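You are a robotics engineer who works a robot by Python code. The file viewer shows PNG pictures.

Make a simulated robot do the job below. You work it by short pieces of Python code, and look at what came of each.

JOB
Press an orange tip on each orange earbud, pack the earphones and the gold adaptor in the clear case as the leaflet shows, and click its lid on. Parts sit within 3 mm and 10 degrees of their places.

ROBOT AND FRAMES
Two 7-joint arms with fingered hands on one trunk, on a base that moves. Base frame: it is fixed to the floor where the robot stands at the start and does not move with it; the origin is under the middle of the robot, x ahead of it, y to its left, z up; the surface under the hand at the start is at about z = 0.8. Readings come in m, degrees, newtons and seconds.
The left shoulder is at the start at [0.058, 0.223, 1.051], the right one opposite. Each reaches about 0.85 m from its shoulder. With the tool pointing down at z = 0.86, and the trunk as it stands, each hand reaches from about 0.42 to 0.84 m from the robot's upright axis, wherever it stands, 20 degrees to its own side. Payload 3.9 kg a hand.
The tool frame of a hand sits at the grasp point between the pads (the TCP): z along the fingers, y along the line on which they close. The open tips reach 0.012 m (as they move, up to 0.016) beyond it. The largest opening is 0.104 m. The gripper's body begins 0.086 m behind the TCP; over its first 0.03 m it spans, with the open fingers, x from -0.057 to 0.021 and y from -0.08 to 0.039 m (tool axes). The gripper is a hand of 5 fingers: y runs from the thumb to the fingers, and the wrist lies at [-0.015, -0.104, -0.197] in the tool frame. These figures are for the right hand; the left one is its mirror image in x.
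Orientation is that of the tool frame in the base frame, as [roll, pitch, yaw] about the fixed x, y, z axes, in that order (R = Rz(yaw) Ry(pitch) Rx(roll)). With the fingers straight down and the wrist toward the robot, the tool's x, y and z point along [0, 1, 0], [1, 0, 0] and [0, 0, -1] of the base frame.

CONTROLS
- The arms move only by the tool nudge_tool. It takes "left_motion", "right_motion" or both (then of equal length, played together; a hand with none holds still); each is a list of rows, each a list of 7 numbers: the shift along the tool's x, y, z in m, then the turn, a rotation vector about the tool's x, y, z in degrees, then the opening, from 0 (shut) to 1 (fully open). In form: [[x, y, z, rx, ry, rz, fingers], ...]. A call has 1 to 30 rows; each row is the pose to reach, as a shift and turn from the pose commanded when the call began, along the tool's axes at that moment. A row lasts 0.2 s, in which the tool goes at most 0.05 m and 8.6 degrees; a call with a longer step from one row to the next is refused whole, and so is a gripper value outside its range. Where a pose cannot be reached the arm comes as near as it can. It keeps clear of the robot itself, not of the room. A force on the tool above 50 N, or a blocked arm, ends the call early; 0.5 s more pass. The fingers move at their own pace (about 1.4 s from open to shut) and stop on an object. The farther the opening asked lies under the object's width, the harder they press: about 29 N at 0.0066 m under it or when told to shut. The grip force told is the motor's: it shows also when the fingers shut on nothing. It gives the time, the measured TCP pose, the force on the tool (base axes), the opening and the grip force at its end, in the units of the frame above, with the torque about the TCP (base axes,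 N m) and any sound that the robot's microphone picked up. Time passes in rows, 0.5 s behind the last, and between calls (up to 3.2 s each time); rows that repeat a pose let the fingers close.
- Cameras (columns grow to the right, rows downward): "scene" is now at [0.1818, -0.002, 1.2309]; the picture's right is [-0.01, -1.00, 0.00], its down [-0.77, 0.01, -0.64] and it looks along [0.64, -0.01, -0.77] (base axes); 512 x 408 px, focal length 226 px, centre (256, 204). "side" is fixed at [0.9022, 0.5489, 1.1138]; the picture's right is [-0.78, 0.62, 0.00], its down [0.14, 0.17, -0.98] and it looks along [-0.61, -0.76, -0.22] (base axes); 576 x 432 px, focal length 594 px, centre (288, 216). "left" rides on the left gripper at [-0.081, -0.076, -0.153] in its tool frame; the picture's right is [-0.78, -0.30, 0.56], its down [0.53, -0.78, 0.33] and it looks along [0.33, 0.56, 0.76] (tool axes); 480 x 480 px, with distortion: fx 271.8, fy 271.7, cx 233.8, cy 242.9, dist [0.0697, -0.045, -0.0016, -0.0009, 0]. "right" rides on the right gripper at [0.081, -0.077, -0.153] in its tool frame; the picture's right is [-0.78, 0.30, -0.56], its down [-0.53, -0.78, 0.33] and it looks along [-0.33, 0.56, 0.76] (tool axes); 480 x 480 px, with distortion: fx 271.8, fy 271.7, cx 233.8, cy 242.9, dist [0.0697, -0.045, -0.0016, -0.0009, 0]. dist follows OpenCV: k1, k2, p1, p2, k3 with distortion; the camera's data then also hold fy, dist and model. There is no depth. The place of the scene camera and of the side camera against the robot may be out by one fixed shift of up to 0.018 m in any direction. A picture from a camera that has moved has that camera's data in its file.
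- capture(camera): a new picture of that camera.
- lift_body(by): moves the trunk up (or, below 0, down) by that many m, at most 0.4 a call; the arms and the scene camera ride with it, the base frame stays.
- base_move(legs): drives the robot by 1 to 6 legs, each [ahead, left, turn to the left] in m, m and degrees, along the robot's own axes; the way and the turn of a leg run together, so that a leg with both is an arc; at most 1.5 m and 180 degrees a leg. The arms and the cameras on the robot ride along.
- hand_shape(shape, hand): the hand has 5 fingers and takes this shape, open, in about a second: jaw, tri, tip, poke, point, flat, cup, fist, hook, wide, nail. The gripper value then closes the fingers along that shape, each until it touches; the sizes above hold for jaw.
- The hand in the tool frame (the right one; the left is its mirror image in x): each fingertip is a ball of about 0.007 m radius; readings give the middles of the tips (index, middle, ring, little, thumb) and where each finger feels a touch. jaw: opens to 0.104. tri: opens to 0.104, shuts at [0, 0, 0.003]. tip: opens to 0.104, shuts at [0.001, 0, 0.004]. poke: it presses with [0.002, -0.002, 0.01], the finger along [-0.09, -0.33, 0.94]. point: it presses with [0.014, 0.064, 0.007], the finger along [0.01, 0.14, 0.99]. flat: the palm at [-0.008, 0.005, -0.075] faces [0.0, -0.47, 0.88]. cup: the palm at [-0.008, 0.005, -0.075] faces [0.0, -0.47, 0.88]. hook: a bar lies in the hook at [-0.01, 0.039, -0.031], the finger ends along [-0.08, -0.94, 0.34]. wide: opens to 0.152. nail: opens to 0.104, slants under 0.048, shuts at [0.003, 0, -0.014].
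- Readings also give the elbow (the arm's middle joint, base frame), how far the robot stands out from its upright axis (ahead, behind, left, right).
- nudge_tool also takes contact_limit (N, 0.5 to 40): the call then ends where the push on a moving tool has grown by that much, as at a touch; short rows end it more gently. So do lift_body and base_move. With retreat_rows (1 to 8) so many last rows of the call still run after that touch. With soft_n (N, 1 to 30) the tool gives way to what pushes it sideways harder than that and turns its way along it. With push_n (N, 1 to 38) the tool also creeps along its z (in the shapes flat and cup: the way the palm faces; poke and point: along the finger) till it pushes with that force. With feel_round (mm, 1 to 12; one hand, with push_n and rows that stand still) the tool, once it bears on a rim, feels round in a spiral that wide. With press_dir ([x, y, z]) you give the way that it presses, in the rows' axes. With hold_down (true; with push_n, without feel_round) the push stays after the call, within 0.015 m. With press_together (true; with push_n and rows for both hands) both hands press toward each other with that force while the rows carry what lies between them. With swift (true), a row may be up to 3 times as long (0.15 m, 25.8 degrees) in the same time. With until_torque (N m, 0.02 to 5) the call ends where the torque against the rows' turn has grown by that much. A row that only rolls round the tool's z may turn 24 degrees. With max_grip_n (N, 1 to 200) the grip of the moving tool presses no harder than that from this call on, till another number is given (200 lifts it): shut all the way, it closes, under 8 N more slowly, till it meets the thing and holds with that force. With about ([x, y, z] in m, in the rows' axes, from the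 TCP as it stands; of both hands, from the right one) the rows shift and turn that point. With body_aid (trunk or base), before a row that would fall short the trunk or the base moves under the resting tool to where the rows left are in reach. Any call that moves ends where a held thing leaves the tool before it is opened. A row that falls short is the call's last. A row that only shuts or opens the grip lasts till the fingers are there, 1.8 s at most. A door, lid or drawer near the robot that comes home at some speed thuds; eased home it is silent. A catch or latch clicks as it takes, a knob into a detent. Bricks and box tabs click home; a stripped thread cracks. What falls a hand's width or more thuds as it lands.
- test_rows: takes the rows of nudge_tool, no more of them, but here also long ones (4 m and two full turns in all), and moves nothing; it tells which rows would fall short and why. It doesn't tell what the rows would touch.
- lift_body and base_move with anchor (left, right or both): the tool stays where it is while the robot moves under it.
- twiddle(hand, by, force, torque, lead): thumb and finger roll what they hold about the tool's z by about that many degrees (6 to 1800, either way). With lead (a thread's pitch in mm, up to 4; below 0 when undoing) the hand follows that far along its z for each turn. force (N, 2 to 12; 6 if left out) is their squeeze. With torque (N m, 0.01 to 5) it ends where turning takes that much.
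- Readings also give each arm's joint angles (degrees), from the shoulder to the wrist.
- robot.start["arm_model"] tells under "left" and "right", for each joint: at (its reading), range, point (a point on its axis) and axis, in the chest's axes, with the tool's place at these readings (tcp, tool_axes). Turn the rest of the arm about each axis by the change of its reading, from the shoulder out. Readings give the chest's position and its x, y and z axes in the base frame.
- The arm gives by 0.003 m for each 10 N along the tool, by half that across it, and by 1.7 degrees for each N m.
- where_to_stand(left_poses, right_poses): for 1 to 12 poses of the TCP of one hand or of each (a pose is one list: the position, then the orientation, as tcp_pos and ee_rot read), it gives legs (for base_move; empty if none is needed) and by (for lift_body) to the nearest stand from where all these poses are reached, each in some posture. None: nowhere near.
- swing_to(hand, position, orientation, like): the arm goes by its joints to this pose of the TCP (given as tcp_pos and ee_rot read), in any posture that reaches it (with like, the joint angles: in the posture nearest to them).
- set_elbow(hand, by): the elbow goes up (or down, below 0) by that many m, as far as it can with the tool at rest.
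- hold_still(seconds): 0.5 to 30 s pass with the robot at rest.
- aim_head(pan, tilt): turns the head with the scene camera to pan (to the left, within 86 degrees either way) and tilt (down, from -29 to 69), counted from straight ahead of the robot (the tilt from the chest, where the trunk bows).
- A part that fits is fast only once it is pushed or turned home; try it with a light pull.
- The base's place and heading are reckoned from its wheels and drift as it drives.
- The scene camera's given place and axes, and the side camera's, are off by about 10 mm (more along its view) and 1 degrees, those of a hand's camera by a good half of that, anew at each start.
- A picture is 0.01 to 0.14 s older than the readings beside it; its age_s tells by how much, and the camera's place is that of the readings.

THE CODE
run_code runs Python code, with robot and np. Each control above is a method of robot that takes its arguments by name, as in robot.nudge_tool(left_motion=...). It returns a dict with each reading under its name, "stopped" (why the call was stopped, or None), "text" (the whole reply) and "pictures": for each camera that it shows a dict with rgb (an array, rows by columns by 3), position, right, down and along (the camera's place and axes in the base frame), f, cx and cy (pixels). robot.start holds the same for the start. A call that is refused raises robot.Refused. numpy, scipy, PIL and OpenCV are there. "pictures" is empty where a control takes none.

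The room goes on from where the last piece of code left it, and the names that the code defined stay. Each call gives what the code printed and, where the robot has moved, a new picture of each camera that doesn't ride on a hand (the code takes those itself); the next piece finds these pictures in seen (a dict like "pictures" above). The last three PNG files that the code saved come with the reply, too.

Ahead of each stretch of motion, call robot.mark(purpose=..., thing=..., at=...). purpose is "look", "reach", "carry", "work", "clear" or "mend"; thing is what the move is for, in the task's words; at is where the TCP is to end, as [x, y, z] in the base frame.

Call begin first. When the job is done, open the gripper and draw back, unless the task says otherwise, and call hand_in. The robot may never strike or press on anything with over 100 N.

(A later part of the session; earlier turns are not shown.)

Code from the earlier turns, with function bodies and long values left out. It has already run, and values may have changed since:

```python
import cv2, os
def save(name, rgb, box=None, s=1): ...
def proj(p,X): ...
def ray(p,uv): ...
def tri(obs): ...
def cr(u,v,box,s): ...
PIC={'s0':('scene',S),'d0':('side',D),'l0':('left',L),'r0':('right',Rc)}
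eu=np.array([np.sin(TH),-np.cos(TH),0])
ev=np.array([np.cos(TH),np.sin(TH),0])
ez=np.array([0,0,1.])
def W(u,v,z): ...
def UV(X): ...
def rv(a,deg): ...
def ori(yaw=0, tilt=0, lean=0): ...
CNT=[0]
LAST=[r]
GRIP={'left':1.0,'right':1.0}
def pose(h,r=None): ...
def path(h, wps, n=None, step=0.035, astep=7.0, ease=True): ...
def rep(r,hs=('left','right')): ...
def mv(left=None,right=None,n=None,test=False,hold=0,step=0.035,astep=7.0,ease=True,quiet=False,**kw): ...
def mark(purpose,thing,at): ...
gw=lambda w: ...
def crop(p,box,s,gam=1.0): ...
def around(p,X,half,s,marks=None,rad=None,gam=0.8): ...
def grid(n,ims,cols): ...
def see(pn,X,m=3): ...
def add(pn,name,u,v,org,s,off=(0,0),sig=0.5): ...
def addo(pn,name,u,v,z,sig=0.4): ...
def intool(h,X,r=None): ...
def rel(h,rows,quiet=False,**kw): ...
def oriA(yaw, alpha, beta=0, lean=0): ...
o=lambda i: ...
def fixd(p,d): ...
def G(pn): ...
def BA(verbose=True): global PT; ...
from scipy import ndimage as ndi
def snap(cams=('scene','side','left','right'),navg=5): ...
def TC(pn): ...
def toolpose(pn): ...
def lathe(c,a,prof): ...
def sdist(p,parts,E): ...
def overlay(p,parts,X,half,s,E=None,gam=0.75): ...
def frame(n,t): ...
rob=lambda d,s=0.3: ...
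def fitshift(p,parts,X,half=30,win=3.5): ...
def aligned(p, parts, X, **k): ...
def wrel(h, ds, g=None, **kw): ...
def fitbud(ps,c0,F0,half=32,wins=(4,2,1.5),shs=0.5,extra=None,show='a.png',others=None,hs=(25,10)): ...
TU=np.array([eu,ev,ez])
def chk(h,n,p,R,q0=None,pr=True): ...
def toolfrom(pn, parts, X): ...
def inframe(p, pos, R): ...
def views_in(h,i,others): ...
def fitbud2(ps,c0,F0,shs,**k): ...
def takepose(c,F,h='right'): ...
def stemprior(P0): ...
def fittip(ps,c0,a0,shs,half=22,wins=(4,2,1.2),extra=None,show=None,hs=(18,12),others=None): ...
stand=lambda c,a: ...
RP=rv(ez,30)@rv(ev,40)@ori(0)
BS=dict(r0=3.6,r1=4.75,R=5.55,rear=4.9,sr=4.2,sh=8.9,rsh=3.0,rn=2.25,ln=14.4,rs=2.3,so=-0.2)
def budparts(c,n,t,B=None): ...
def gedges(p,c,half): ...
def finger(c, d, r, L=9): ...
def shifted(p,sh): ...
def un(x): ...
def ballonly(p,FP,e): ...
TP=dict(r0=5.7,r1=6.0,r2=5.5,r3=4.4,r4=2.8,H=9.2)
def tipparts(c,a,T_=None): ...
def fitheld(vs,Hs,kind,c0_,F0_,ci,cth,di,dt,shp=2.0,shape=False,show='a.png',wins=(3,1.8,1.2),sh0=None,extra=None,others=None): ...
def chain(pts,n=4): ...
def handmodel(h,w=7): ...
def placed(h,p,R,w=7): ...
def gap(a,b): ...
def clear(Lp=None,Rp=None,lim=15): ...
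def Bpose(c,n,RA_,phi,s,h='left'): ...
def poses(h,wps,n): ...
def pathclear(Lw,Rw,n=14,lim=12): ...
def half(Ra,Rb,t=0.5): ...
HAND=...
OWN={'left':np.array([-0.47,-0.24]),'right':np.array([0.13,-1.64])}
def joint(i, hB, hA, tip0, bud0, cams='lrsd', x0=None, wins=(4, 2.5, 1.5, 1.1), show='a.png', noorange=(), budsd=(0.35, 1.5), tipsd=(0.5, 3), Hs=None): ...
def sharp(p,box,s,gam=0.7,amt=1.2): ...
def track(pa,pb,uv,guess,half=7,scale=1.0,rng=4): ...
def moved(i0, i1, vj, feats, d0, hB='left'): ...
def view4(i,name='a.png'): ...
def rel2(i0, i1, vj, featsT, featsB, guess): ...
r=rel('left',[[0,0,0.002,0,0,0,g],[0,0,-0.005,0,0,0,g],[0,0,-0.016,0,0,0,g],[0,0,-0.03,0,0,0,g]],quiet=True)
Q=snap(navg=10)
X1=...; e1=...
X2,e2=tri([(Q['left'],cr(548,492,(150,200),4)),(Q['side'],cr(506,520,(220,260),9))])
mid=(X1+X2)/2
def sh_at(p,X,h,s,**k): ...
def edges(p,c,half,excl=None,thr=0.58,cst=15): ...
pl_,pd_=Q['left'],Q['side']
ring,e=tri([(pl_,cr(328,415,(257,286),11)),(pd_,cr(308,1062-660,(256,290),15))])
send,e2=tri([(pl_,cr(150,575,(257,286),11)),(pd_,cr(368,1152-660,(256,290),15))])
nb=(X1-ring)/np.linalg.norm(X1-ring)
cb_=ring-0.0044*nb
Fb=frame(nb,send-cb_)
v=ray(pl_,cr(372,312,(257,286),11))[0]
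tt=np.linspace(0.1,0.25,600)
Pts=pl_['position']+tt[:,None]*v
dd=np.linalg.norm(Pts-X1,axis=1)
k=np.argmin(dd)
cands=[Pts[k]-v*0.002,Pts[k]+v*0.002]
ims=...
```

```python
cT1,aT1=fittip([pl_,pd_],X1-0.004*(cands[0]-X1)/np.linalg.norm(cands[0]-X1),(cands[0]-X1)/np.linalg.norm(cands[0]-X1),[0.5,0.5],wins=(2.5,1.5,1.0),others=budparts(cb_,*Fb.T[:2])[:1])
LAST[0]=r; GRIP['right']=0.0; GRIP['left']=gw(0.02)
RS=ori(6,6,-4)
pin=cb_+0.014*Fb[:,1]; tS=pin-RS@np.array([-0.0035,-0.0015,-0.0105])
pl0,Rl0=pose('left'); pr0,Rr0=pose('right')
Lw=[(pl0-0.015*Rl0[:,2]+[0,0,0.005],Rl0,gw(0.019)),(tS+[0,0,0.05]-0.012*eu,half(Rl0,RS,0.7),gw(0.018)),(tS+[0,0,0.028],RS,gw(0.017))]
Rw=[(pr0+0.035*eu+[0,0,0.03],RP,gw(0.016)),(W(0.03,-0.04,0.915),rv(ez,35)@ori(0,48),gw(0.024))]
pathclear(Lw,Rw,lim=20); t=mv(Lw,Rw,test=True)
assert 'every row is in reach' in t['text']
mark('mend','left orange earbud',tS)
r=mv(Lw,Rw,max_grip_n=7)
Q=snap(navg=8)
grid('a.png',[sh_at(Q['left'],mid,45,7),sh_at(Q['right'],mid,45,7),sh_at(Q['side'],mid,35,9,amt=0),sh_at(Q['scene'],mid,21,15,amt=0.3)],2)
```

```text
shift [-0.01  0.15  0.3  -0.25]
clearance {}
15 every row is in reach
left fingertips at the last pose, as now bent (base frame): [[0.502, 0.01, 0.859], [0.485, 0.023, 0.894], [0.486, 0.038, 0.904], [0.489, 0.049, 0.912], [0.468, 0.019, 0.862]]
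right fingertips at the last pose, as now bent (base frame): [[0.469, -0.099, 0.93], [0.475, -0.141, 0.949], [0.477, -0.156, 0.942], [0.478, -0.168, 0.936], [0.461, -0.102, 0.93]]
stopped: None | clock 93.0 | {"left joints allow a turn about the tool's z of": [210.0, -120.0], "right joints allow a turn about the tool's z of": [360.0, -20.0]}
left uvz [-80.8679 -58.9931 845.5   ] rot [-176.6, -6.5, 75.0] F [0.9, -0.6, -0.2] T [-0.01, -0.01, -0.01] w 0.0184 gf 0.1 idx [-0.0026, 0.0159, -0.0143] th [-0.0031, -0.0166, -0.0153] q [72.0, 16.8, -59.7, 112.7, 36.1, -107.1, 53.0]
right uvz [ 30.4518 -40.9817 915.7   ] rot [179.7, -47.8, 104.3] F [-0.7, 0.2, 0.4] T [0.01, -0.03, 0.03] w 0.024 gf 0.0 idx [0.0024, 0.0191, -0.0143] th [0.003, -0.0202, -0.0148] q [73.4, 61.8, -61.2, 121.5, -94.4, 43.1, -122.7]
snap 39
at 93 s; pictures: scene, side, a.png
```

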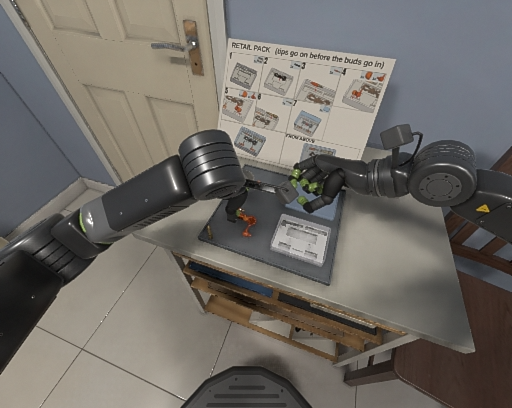

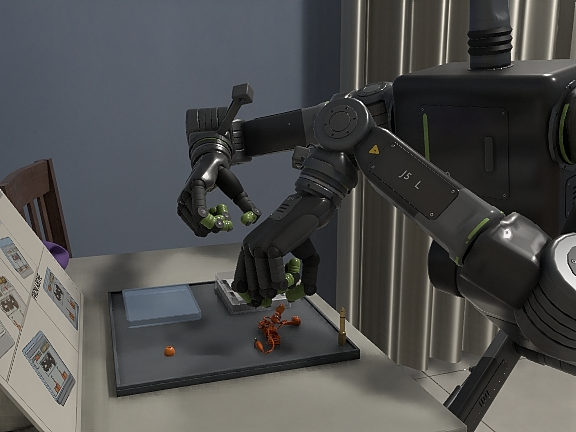

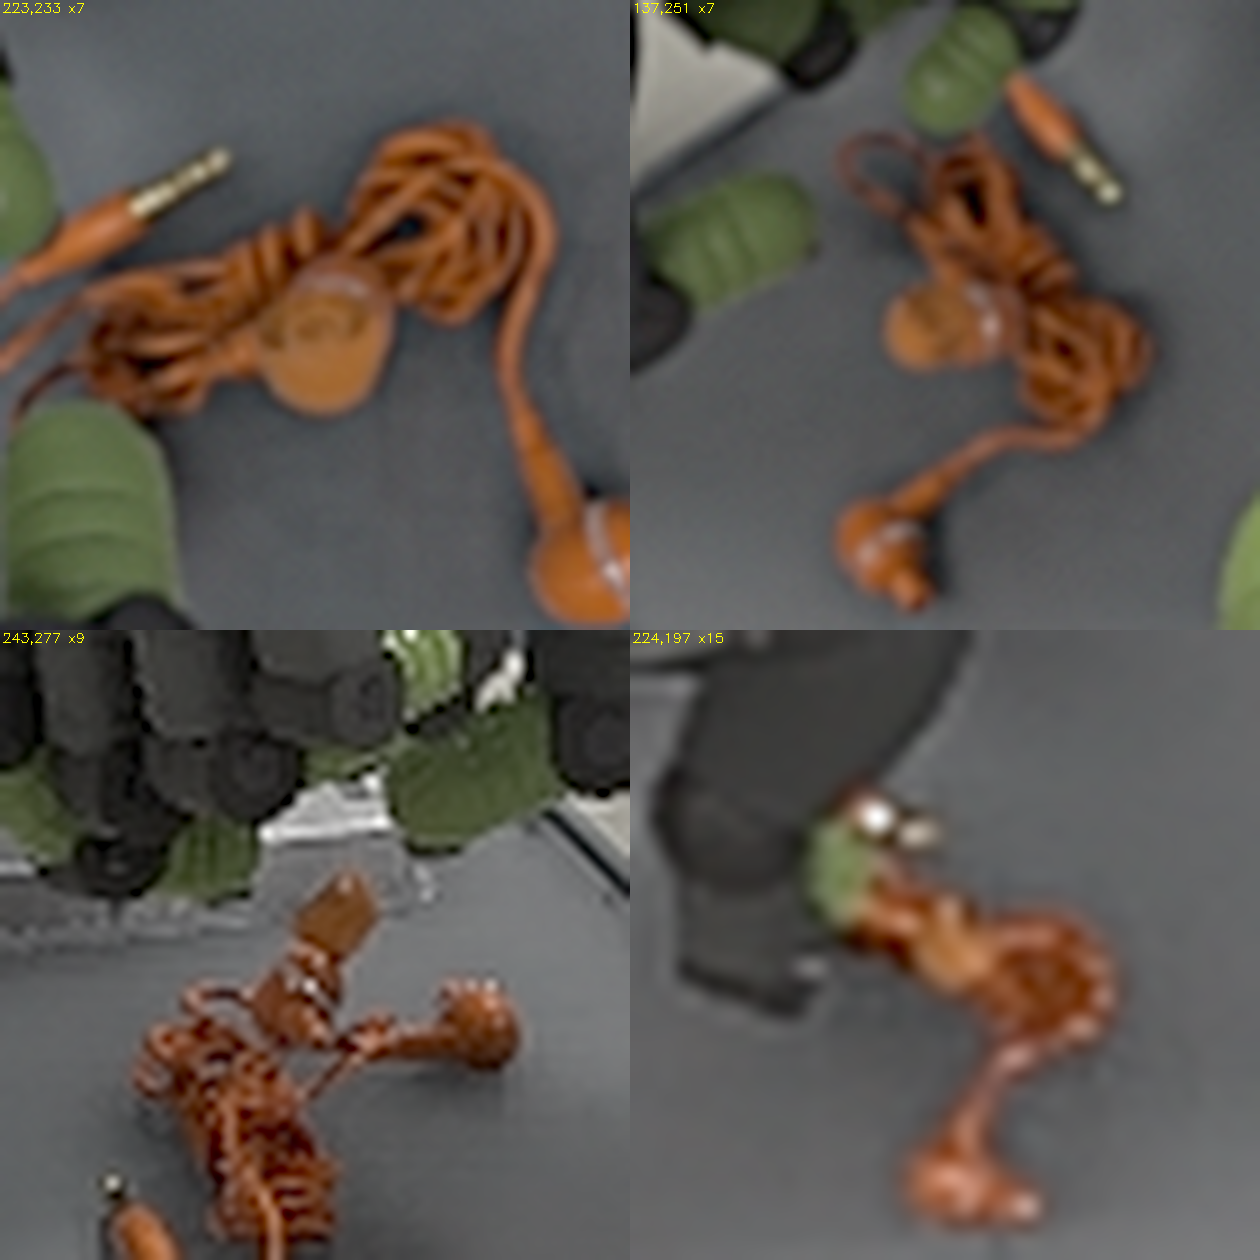

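```python
import inspect, time
cs=snap()
i=CNT[0]
grid('a.png',[PIC['l%d'%i][1]['rgb'],PIC['r%d'%i][1]['rgb'],PIC['s%d'%i][1]['rgb'],PIC['d%d'%i][1]['rgb']],2)
print(UV(cb_)*1000, UV(tS)*1000 if np.ndim(tS)==1 else tS)
grid('b.png',[around(cs[k],cb_,h,s,marks=[cb_,tS]) for k,h,s in (('left',60,6),('right',60,6),('scene',24,15),('side',36,10))],2)
rep(LAST[0])
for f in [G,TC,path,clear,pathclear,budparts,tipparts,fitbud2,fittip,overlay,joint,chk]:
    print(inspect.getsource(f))
```

```text
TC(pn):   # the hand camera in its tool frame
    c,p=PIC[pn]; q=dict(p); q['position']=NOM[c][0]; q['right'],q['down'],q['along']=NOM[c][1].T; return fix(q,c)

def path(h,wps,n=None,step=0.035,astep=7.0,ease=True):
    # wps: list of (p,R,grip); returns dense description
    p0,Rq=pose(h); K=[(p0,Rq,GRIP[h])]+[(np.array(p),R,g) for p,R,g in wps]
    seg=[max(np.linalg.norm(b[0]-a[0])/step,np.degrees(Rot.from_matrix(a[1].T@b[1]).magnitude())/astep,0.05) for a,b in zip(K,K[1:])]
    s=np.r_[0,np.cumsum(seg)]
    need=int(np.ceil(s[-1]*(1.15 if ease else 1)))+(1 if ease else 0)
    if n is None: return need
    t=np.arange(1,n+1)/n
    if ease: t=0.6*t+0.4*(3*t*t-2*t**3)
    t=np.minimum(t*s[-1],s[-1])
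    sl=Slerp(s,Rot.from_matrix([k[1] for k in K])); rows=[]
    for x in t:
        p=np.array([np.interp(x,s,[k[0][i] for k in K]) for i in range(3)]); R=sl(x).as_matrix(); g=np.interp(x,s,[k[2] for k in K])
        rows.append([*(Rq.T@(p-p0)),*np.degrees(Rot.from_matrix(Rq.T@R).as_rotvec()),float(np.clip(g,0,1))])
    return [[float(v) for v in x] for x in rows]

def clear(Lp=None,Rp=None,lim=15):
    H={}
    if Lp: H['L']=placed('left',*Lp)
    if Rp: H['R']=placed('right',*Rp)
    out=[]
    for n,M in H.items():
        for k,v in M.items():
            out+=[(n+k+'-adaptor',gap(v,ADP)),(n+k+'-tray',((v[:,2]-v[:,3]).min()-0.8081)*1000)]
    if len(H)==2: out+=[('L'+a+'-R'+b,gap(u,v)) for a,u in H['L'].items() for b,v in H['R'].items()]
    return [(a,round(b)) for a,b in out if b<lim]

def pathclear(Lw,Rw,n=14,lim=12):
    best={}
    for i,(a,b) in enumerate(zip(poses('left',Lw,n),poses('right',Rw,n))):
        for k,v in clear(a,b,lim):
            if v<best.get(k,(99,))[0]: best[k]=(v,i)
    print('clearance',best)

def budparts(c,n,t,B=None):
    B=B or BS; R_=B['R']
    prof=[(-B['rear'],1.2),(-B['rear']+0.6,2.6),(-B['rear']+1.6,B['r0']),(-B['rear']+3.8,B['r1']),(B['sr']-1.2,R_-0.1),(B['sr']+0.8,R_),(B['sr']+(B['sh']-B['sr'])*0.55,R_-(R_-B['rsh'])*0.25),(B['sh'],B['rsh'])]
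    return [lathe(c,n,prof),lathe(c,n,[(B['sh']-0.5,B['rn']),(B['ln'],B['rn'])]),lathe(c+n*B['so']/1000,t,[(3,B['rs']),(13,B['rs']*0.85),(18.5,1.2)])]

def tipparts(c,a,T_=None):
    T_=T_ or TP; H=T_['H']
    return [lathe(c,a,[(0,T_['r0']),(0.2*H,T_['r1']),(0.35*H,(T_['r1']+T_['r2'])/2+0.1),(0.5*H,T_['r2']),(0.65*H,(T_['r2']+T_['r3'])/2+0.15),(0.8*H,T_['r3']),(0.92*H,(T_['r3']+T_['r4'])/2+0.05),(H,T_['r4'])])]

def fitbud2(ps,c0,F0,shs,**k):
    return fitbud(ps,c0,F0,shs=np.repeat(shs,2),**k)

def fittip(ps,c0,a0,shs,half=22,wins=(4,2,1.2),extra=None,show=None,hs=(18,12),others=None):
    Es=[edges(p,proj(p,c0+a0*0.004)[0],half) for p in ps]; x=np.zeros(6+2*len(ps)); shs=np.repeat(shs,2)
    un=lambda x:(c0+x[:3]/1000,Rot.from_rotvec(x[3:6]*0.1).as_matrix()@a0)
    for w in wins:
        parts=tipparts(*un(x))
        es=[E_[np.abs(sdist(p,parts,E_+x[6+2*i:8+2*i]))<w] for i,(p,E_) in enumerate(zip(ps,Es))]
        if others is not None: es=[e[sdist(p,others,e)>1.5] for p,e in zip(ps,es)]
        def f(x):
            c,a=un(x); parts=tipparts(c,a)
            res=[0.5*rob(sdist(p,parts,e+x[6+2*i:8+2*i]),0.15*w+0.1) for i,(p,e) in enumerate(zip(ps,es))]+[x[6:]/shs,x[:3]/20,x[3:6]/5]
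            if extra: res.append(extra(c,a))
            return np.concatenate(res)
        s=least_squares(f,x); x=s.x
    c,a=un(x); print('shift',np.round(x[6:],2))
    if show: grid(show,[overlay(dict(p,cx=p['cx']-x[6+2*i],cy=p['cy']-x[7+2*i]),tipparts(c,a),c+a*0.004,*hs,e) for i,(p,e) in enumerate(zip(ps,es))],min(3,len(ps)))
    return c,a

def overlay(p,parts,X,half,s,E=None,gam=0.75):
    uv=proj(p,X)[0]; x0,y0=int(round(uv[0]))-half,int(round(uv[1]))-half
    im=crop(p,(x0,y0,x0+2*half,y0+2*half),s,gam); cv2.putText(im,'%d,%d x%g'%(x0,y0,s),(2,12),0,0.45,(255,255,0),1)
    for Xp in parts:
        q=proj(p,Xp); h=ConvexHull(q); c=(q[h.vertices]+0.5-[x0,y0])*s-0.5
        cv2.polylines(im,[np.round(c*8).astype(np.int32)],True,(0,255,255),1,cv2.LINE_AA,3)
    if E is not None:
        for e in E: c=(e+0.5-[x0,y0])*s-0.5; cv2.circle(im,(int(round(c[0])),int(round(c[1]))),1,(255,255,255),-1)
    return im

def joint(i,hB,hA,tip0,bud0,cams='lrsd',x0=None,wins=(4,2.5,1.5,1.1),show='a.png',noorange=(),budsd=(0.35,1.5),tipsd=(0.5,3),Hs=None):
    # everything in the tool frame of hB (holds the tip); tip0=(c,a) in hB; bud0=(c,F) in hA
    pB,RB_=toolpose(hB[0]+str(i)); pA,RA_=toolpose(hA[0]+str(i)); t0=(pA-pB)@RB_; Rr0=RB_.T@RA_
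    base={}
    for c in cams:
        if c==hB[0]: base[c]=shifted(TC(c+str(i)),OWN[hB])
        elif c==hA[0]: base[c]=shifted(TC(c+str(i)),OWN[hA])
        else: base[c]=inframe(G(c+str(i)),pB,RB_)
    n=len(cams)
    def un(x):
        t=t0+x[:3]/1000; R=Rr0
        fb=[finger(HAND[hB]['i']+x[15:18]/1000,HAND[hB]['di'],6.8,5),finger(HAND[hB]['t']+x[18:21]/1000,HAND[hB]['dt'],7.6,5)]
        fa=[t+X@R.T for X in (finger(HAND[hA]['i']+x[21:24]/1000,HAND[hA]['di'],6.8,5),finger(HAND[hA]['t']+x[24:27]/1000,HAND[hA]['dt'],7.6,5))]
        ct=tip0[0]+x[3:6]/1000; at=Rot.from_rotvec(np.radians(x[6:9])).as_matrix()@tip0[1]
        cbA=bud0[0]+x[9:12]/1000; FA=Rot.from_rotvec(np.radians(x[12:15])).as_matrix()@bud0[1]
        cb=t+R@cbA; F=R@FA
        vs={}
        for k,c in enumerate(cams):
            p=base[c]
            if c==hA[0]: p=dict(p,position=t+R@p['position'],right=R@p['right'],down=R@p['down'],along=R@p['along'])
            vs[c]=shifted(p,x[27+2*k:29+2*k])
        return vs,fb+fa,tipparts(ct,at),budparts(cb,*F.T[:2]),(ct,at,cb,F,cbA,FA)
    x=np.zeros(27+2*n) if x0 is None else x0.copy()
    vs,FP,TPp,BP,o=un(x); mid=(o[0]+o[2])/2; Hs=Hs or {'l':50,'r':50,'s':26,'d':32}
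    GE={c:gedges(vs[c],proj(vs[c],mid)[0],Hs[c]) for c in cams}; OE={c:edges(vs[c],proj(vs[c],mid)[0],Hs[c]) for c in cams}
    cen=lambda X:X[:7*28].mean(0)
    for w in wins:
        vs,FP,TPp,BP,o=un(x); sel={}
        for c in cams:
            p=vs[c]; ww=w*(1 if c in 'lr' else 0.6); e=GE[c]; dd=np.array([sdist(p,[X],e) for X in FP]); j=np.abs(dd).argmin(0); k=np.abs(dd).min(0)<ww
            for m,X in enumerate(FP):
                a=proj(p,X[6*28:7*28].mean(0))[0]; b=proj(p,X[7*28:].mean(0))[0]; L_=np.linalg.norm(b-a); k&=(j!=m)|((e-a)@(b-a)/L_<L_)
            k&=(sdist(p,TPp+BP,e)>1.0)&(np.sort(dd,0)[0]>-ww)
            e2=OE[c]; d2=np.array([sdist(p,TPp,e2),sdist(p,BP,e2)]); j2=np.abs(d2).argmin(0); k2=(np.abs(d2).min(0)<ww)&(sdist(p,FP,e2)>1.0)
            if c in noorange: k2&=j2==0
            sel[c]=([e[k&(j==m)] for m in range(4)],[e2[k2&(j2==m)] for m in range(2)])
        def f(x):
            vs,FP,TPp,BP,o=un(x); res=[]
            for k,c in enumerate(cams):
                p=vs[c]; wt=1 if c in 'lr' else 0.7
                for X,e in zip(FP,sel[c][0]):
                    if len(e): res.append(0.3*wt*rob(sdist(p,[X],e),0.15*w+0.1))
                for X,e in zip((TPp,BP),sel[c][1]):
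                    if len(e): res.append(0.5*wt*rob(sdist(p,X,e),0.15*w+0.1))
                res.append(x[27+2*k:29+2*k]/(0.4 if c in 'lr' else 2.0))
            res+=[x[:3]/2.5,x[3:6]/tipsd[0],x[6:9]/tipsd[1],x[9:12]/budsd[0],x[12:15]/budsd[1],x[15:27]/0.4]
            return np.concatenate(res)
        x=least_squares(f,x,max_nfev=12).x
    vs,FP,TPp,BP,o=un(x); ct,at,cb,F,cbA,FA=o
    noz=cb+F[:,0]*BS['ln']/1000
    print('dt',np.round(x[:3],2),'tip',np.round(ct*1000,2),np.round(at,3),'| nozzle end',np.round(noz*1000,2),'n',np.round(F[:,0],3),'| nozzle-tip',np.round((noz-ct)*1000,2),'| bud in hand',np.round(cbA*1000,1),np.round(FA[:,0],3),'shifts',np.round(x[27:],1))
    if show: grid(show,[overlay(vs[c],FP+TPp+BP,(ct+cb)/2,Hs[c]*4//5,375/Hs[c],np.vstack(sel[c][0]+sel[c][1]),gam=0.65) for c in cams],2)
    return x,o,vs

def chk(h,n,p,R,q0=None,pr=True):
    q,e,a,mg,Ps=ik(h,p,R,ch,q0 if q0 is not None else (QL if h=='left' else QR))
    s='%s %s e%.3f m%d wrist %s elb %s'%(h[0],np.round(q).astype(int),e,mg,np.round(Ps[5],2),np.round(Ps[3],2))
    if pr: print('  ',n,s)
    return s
at 93 s; pictures: a.png, b.png
```

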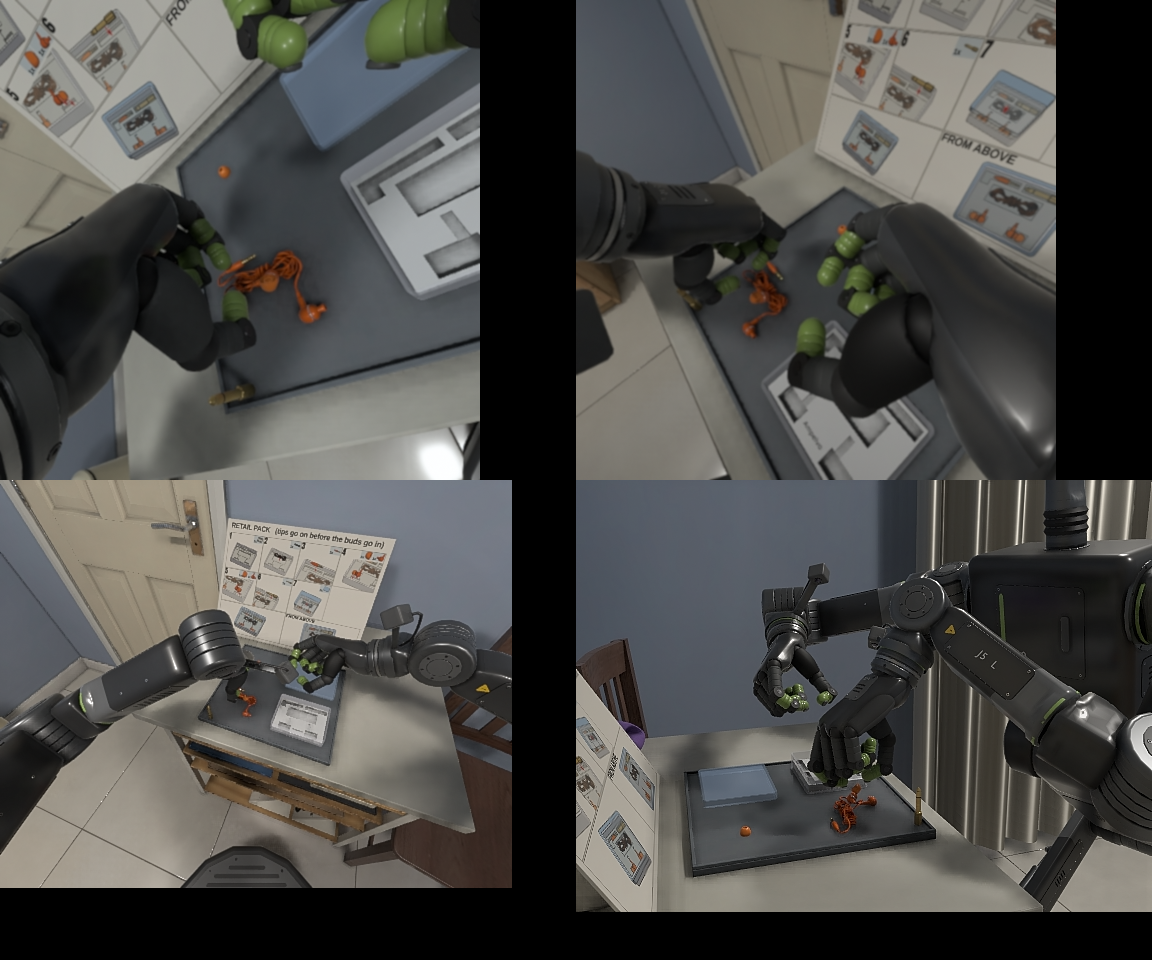

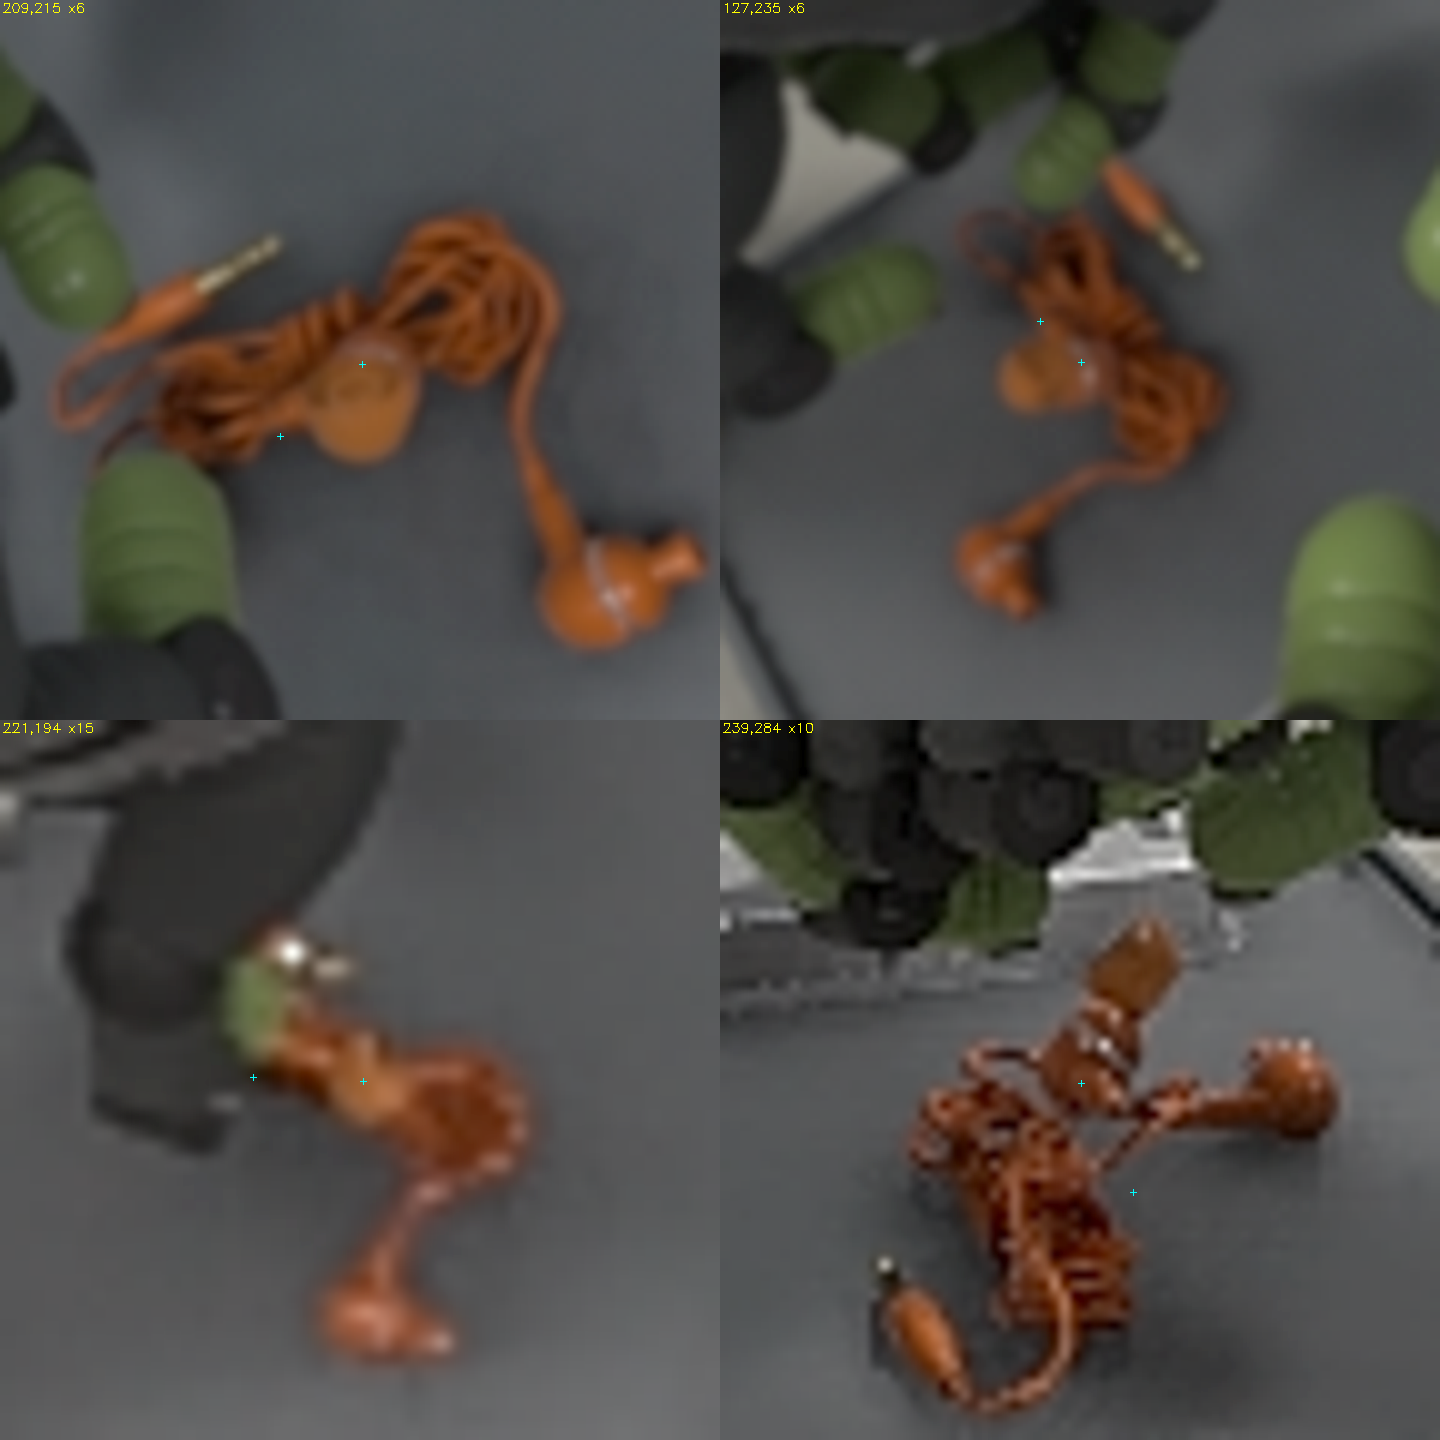

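```python
print(UV(cb_)*1000, UV(tS)*1000, np.round(TU.T@Fb,2) if TU.shape==(3,3) else TU)
parts=budparts(cb_,Fb[:,0],Fb[:,1])+tipparts(cT1,aT1)
ims=[]
for k,h,s in (('left',32,11),('right',32,11),('side',22,16)):
    ims.append(around(cs[k],cb_+Fb[:,1]*0.005+ez*0.004,h,s,marks=[cb_+ez*10]))
for k,h,s in (('left',32,11),('right',32,11),('side',22,16)):
    ims.append(overlay(cs[k],parts,cb_+Fb[:,1]*0.005+ez*0.004,h,s))
grid('a.png',ims,3)
print(HAND, BS, TP, OWN)
```

```text
[-62.7598 -57.072  825.2019] [-80.9876 -58.0524 818.4687] [[ 0.15  0.79  0.59]
 [ 0.56 -0.56  0.61]
 [ 0.81  0.24 -0.53]]
{'left': {'i': array([-0.0038,  0.0085, -0.0135]), 't': array([-0.0028, -0.0128, -0.0149]), 'di': array([ 0.15,  1.  , -0.17]), 'dt': array([ 0.15, -1.  , -0.25])}, 'right': {'i': array([ 0.0029,  0.0089, -0.0137]), 't': array([ 0.0024, -0.012 , -0.015 ]), 'di': array([-0.15,  1.  , -0.17]), 'dt': array([-0.15, -1.  , -0.25])}} {'r0': 3.5, 'r1': 4.3, 'R': 5.25, 'rear': 4.8, 'sr': 4.4, 'sh': 8.9, 'rsh': 3.0, 'rn': 2.2, 'ln': 14.2, 'rs': 2.1, 'so': -0.2} {'r0': 5.526300764374864, 'r1': 5.992236995079807, 'r2': 5.6217112697432245, 'r3': 4.702994559936451, 'r4': 2.4485886077881767, 'H': 8.8} {'left': array([-0.47, -0.24]), 'right': array([ 0.13, -1.64])}
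at 93 s; pictures: none, as the robot has not moved
```

View a.png

```text
The path a.png is not an absolute path, it should start with `/`. Maybe you meant /a.png?
```

```python
import os; print(os.getcwd())
grid('o1.png',ims,3)
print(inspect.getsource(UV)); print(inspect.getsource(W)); print(eu,ev,ez); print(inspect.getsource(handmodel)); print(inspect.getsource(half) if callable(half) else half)
```

```text
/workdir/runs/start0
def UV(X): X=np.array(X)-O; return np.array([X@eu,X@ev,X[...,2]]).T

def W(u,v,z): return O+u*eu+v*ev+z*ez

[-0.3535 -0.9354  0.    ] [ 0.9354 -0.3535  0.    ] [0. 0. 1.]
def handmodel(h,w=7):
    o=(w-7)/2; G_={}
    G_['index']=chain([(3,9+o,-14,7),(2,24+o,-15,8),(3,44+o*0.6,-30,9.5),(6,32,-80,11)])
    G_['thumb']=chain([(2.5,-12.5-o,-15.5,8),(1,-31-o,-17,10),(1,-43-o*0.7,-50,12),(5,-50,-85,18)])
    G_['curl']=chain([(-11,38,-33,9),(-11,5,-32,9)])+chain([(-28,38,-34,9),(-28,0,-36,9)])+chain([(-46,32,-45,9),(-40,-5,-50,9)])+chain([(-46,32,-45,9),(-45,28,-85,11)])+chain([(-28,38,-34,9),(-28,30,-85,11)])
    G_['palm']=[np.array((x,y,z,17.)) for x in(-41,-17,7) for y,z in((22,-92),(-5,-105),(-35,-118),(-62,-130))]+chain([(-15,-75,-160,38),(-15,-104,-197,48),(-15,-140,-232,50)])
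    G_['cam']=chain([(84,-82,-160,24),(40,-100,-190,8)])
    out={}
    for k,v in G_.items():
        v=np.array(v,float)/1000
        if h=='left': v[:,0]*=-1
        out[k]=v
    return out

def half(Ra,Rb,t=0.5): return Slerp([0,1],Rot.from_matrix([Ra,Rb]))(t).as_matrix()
at 93 s; pictures: none, as the robot has not moved
```

View /workdir/runs/start0/o1.png

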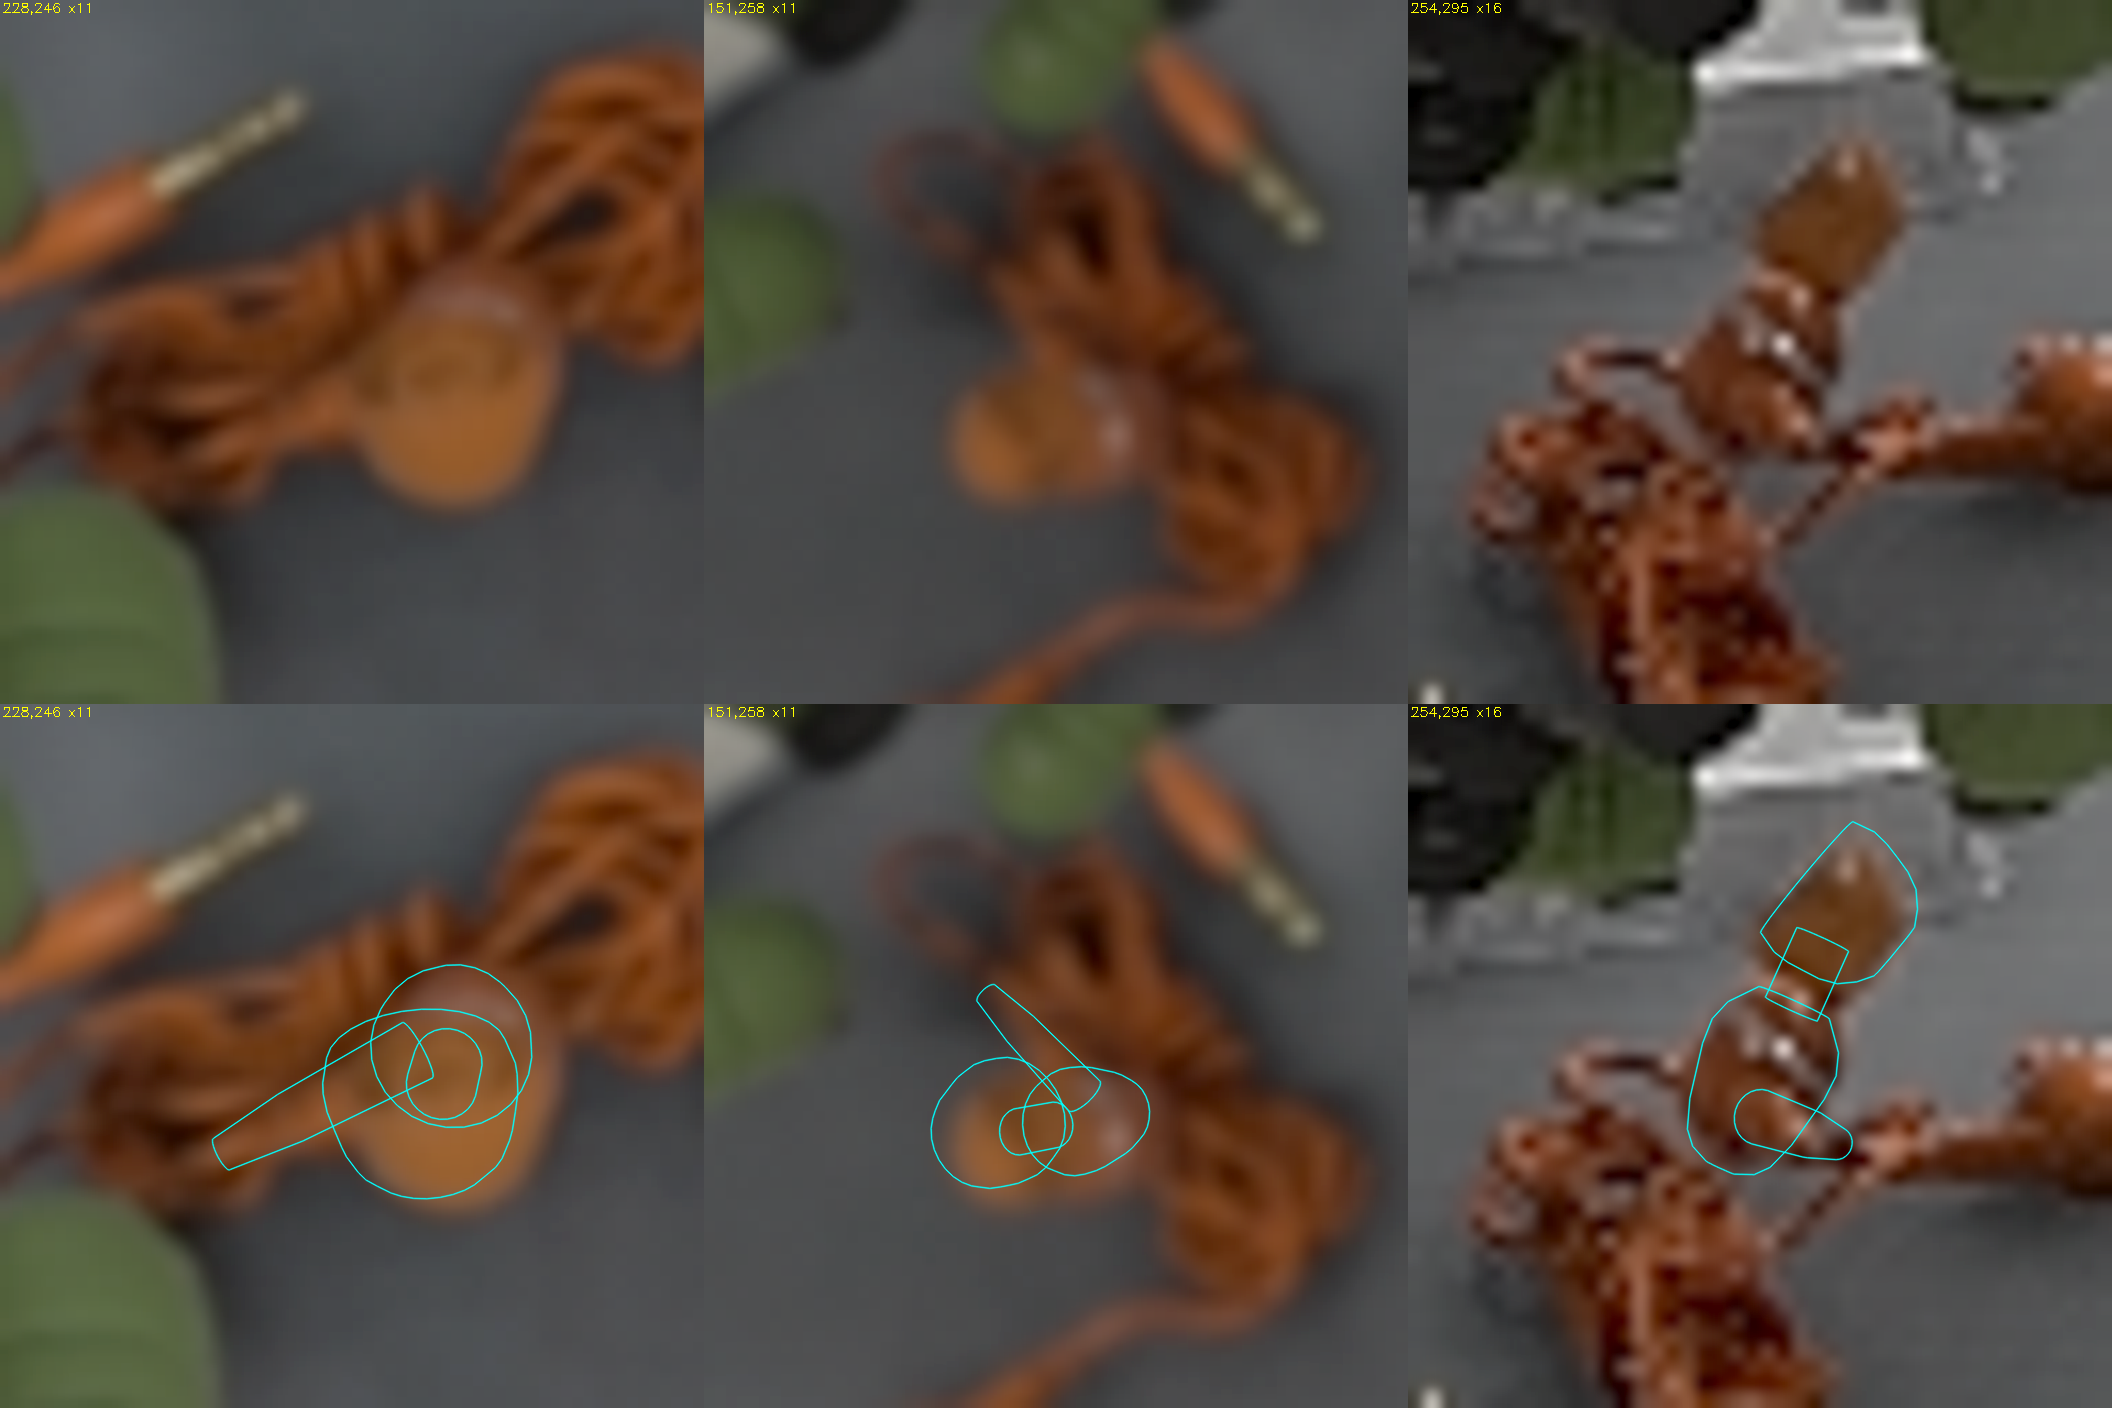

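```python
mark('mend','left earbud',tS)
r=mv(left=[(tS+ez*0.009,RS,GRIP['left'])],step=0.012,contact_limit=2.0)
cs=snap(); i=CNT[0]
def fing(h,w=None,r=None):
    p,R=pose(h,r); T=np.array((r or LAST[0])[h+'_fingertips'])
    return [finger(p+R@T[0],R@HAND[h]['di'],6.8,5),finger(p+R@T[4],R@HAND[h]['dt'],7.6,5)]
def look(X,parts,cams=(('left',40,8),('right',40,8),('side',26,12)),name='a.png'):
    ims=[around(cs[k],X,h,s,marks=[X+ez*10]) for k,h,s in cams]+[overlay(cs[k],parts,X,h,s) for k,h,s in cams]
    grid(name,ims,len(cams))
look(cb_+Fb[:,1]*0.01,budparts(cb_,Fb[:,0],Fb[:,1])+tipparts(cT1,aT1)+fing('left'))
```

```text
stopped: None | clock 94.2 | {"left joints allow a turn about the tool's z of": [210.0, -100.0]}
left uvz [-81.055  -59.0638 828.8   ] rot [-176.6, -6.5, 75.1] F [0.8, 0.5, 0.3] T [-0.02, 0.0, 0.01] w 0.0184 gf 0.1 idx [-0.0026, 0.0159, -0.0143] th [-0.0031, -0.0166, -0.0153] q [70.1, 17.5, -60.9, 112.4, 34.3, -105.1, 53.0]
snap 41
at 94 s; pictures: scene, side, a.png
```

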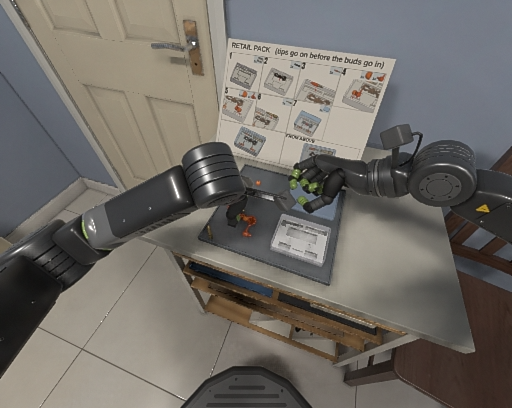

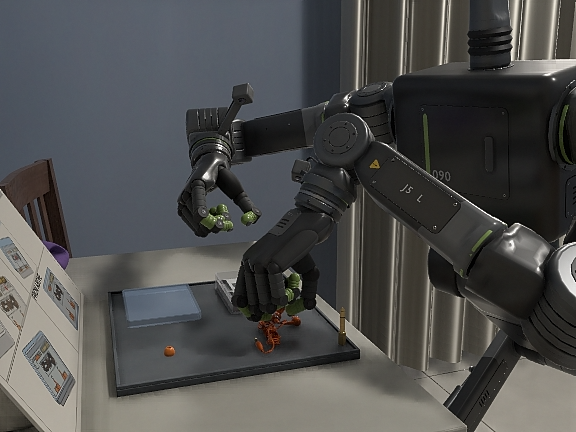

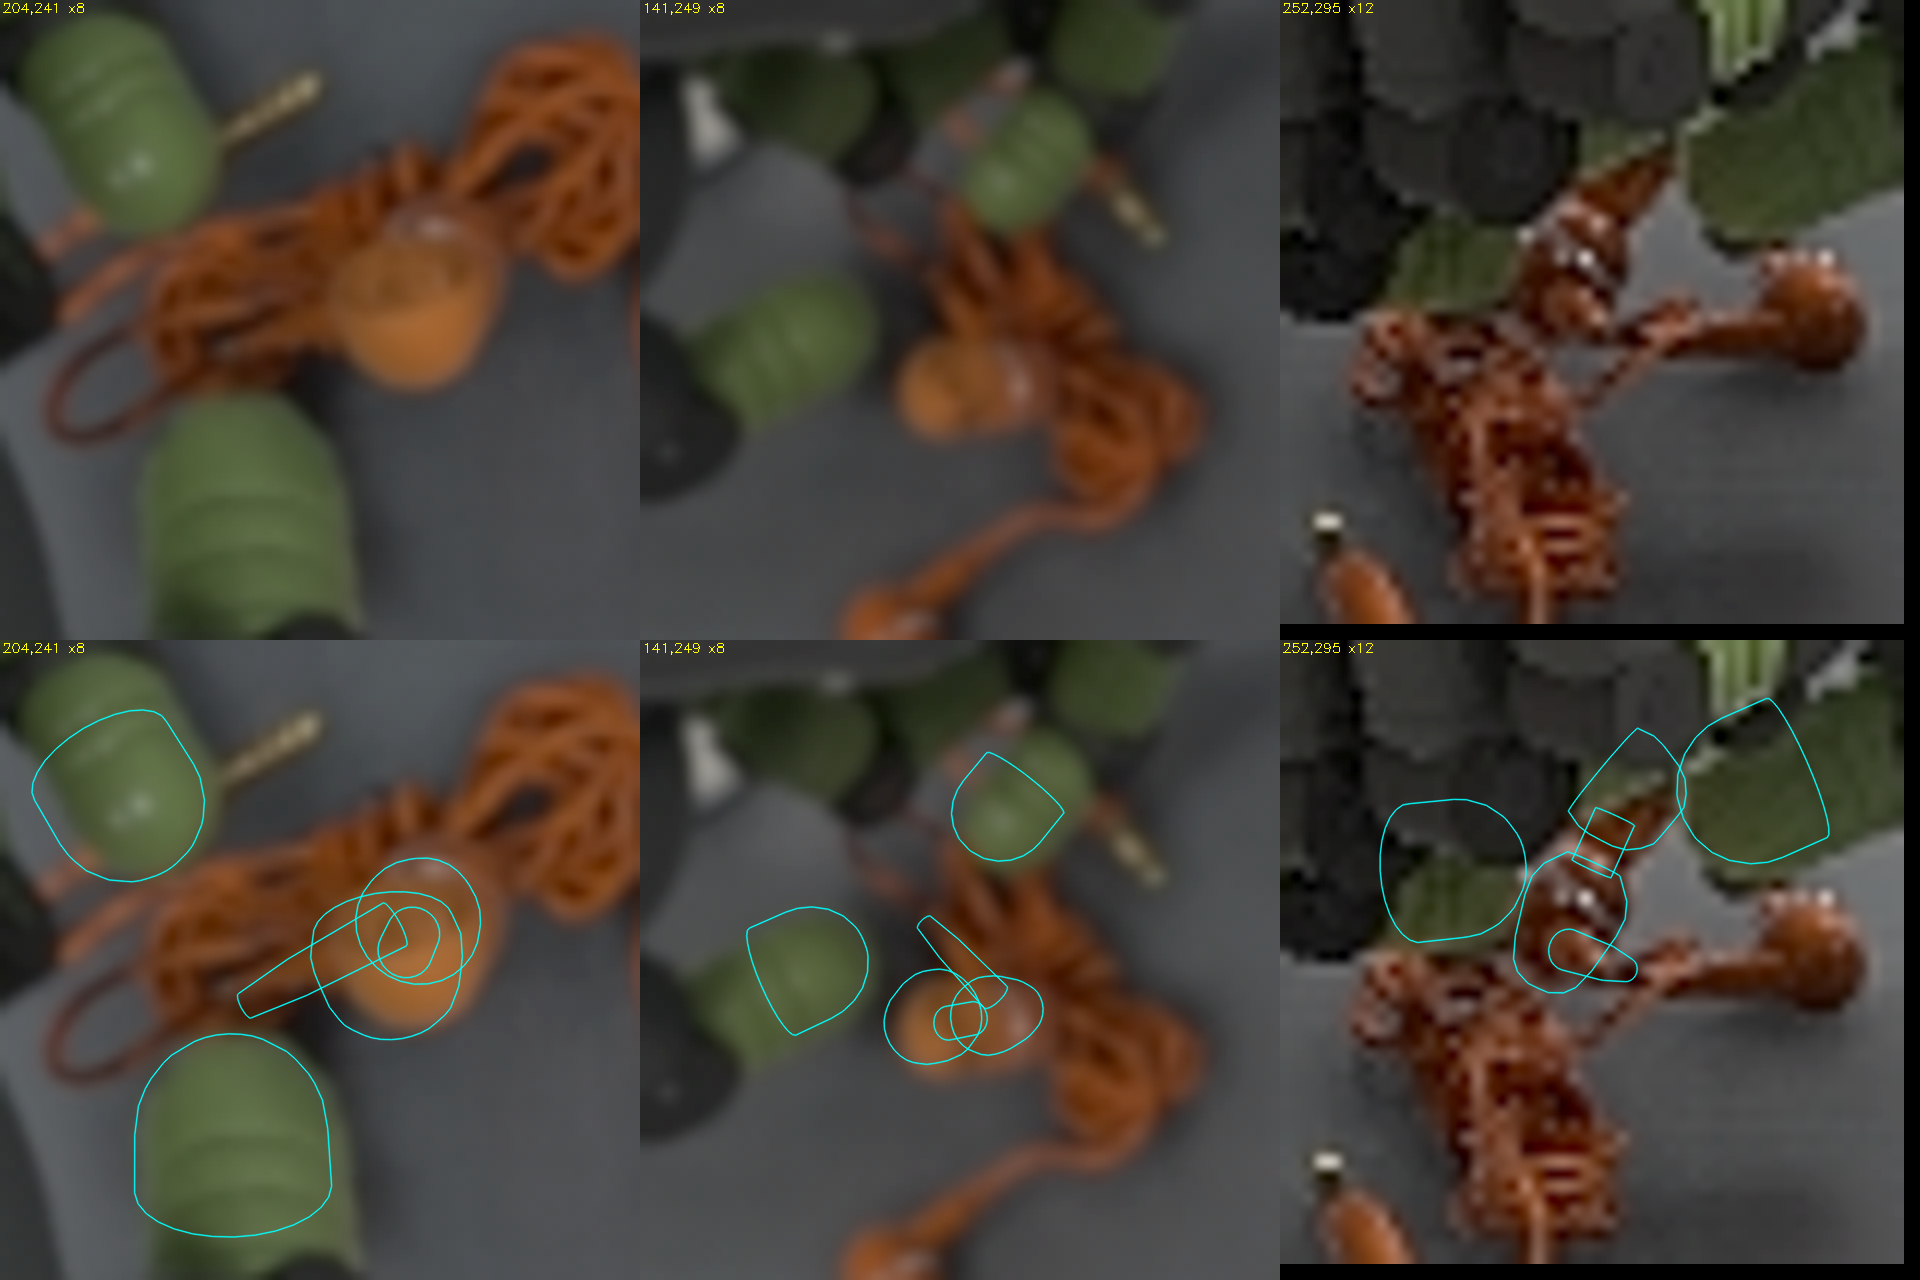

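```python
r=wrel('left',[-ez*0.004,-ez*0.0075],contact_limit=2.0)
cs=snap(); i=CNT[0]
look(cb_+Fb[:,1]*0.01,budparts(cb_,Fb[:,0],Fb[:,1])+tipparts(cT1,aT1)+fing('left'))
```

```text
stopped: None | clock 94.9 | {"left joints allow a turn about the tool's z of": [210.0, -100.0]}
left uvz [-81.3231 -59.4859 821.6   ] rot [-176.6, -6.5, 75.1] F [0.2, 0.6, -0.7] T [0.03, 0.05, -0.01] w 0.0184 gf 0.1 idx [-0.0026, 0.0159, -0.0143] th [-0.0031, -0.0166, -0.0153] q [69.4, 17.8, -61.4, 112.5, 33.7, -104.4, 53.0]
snap 42
at 96 s; pictures: scene, side, a.png
```

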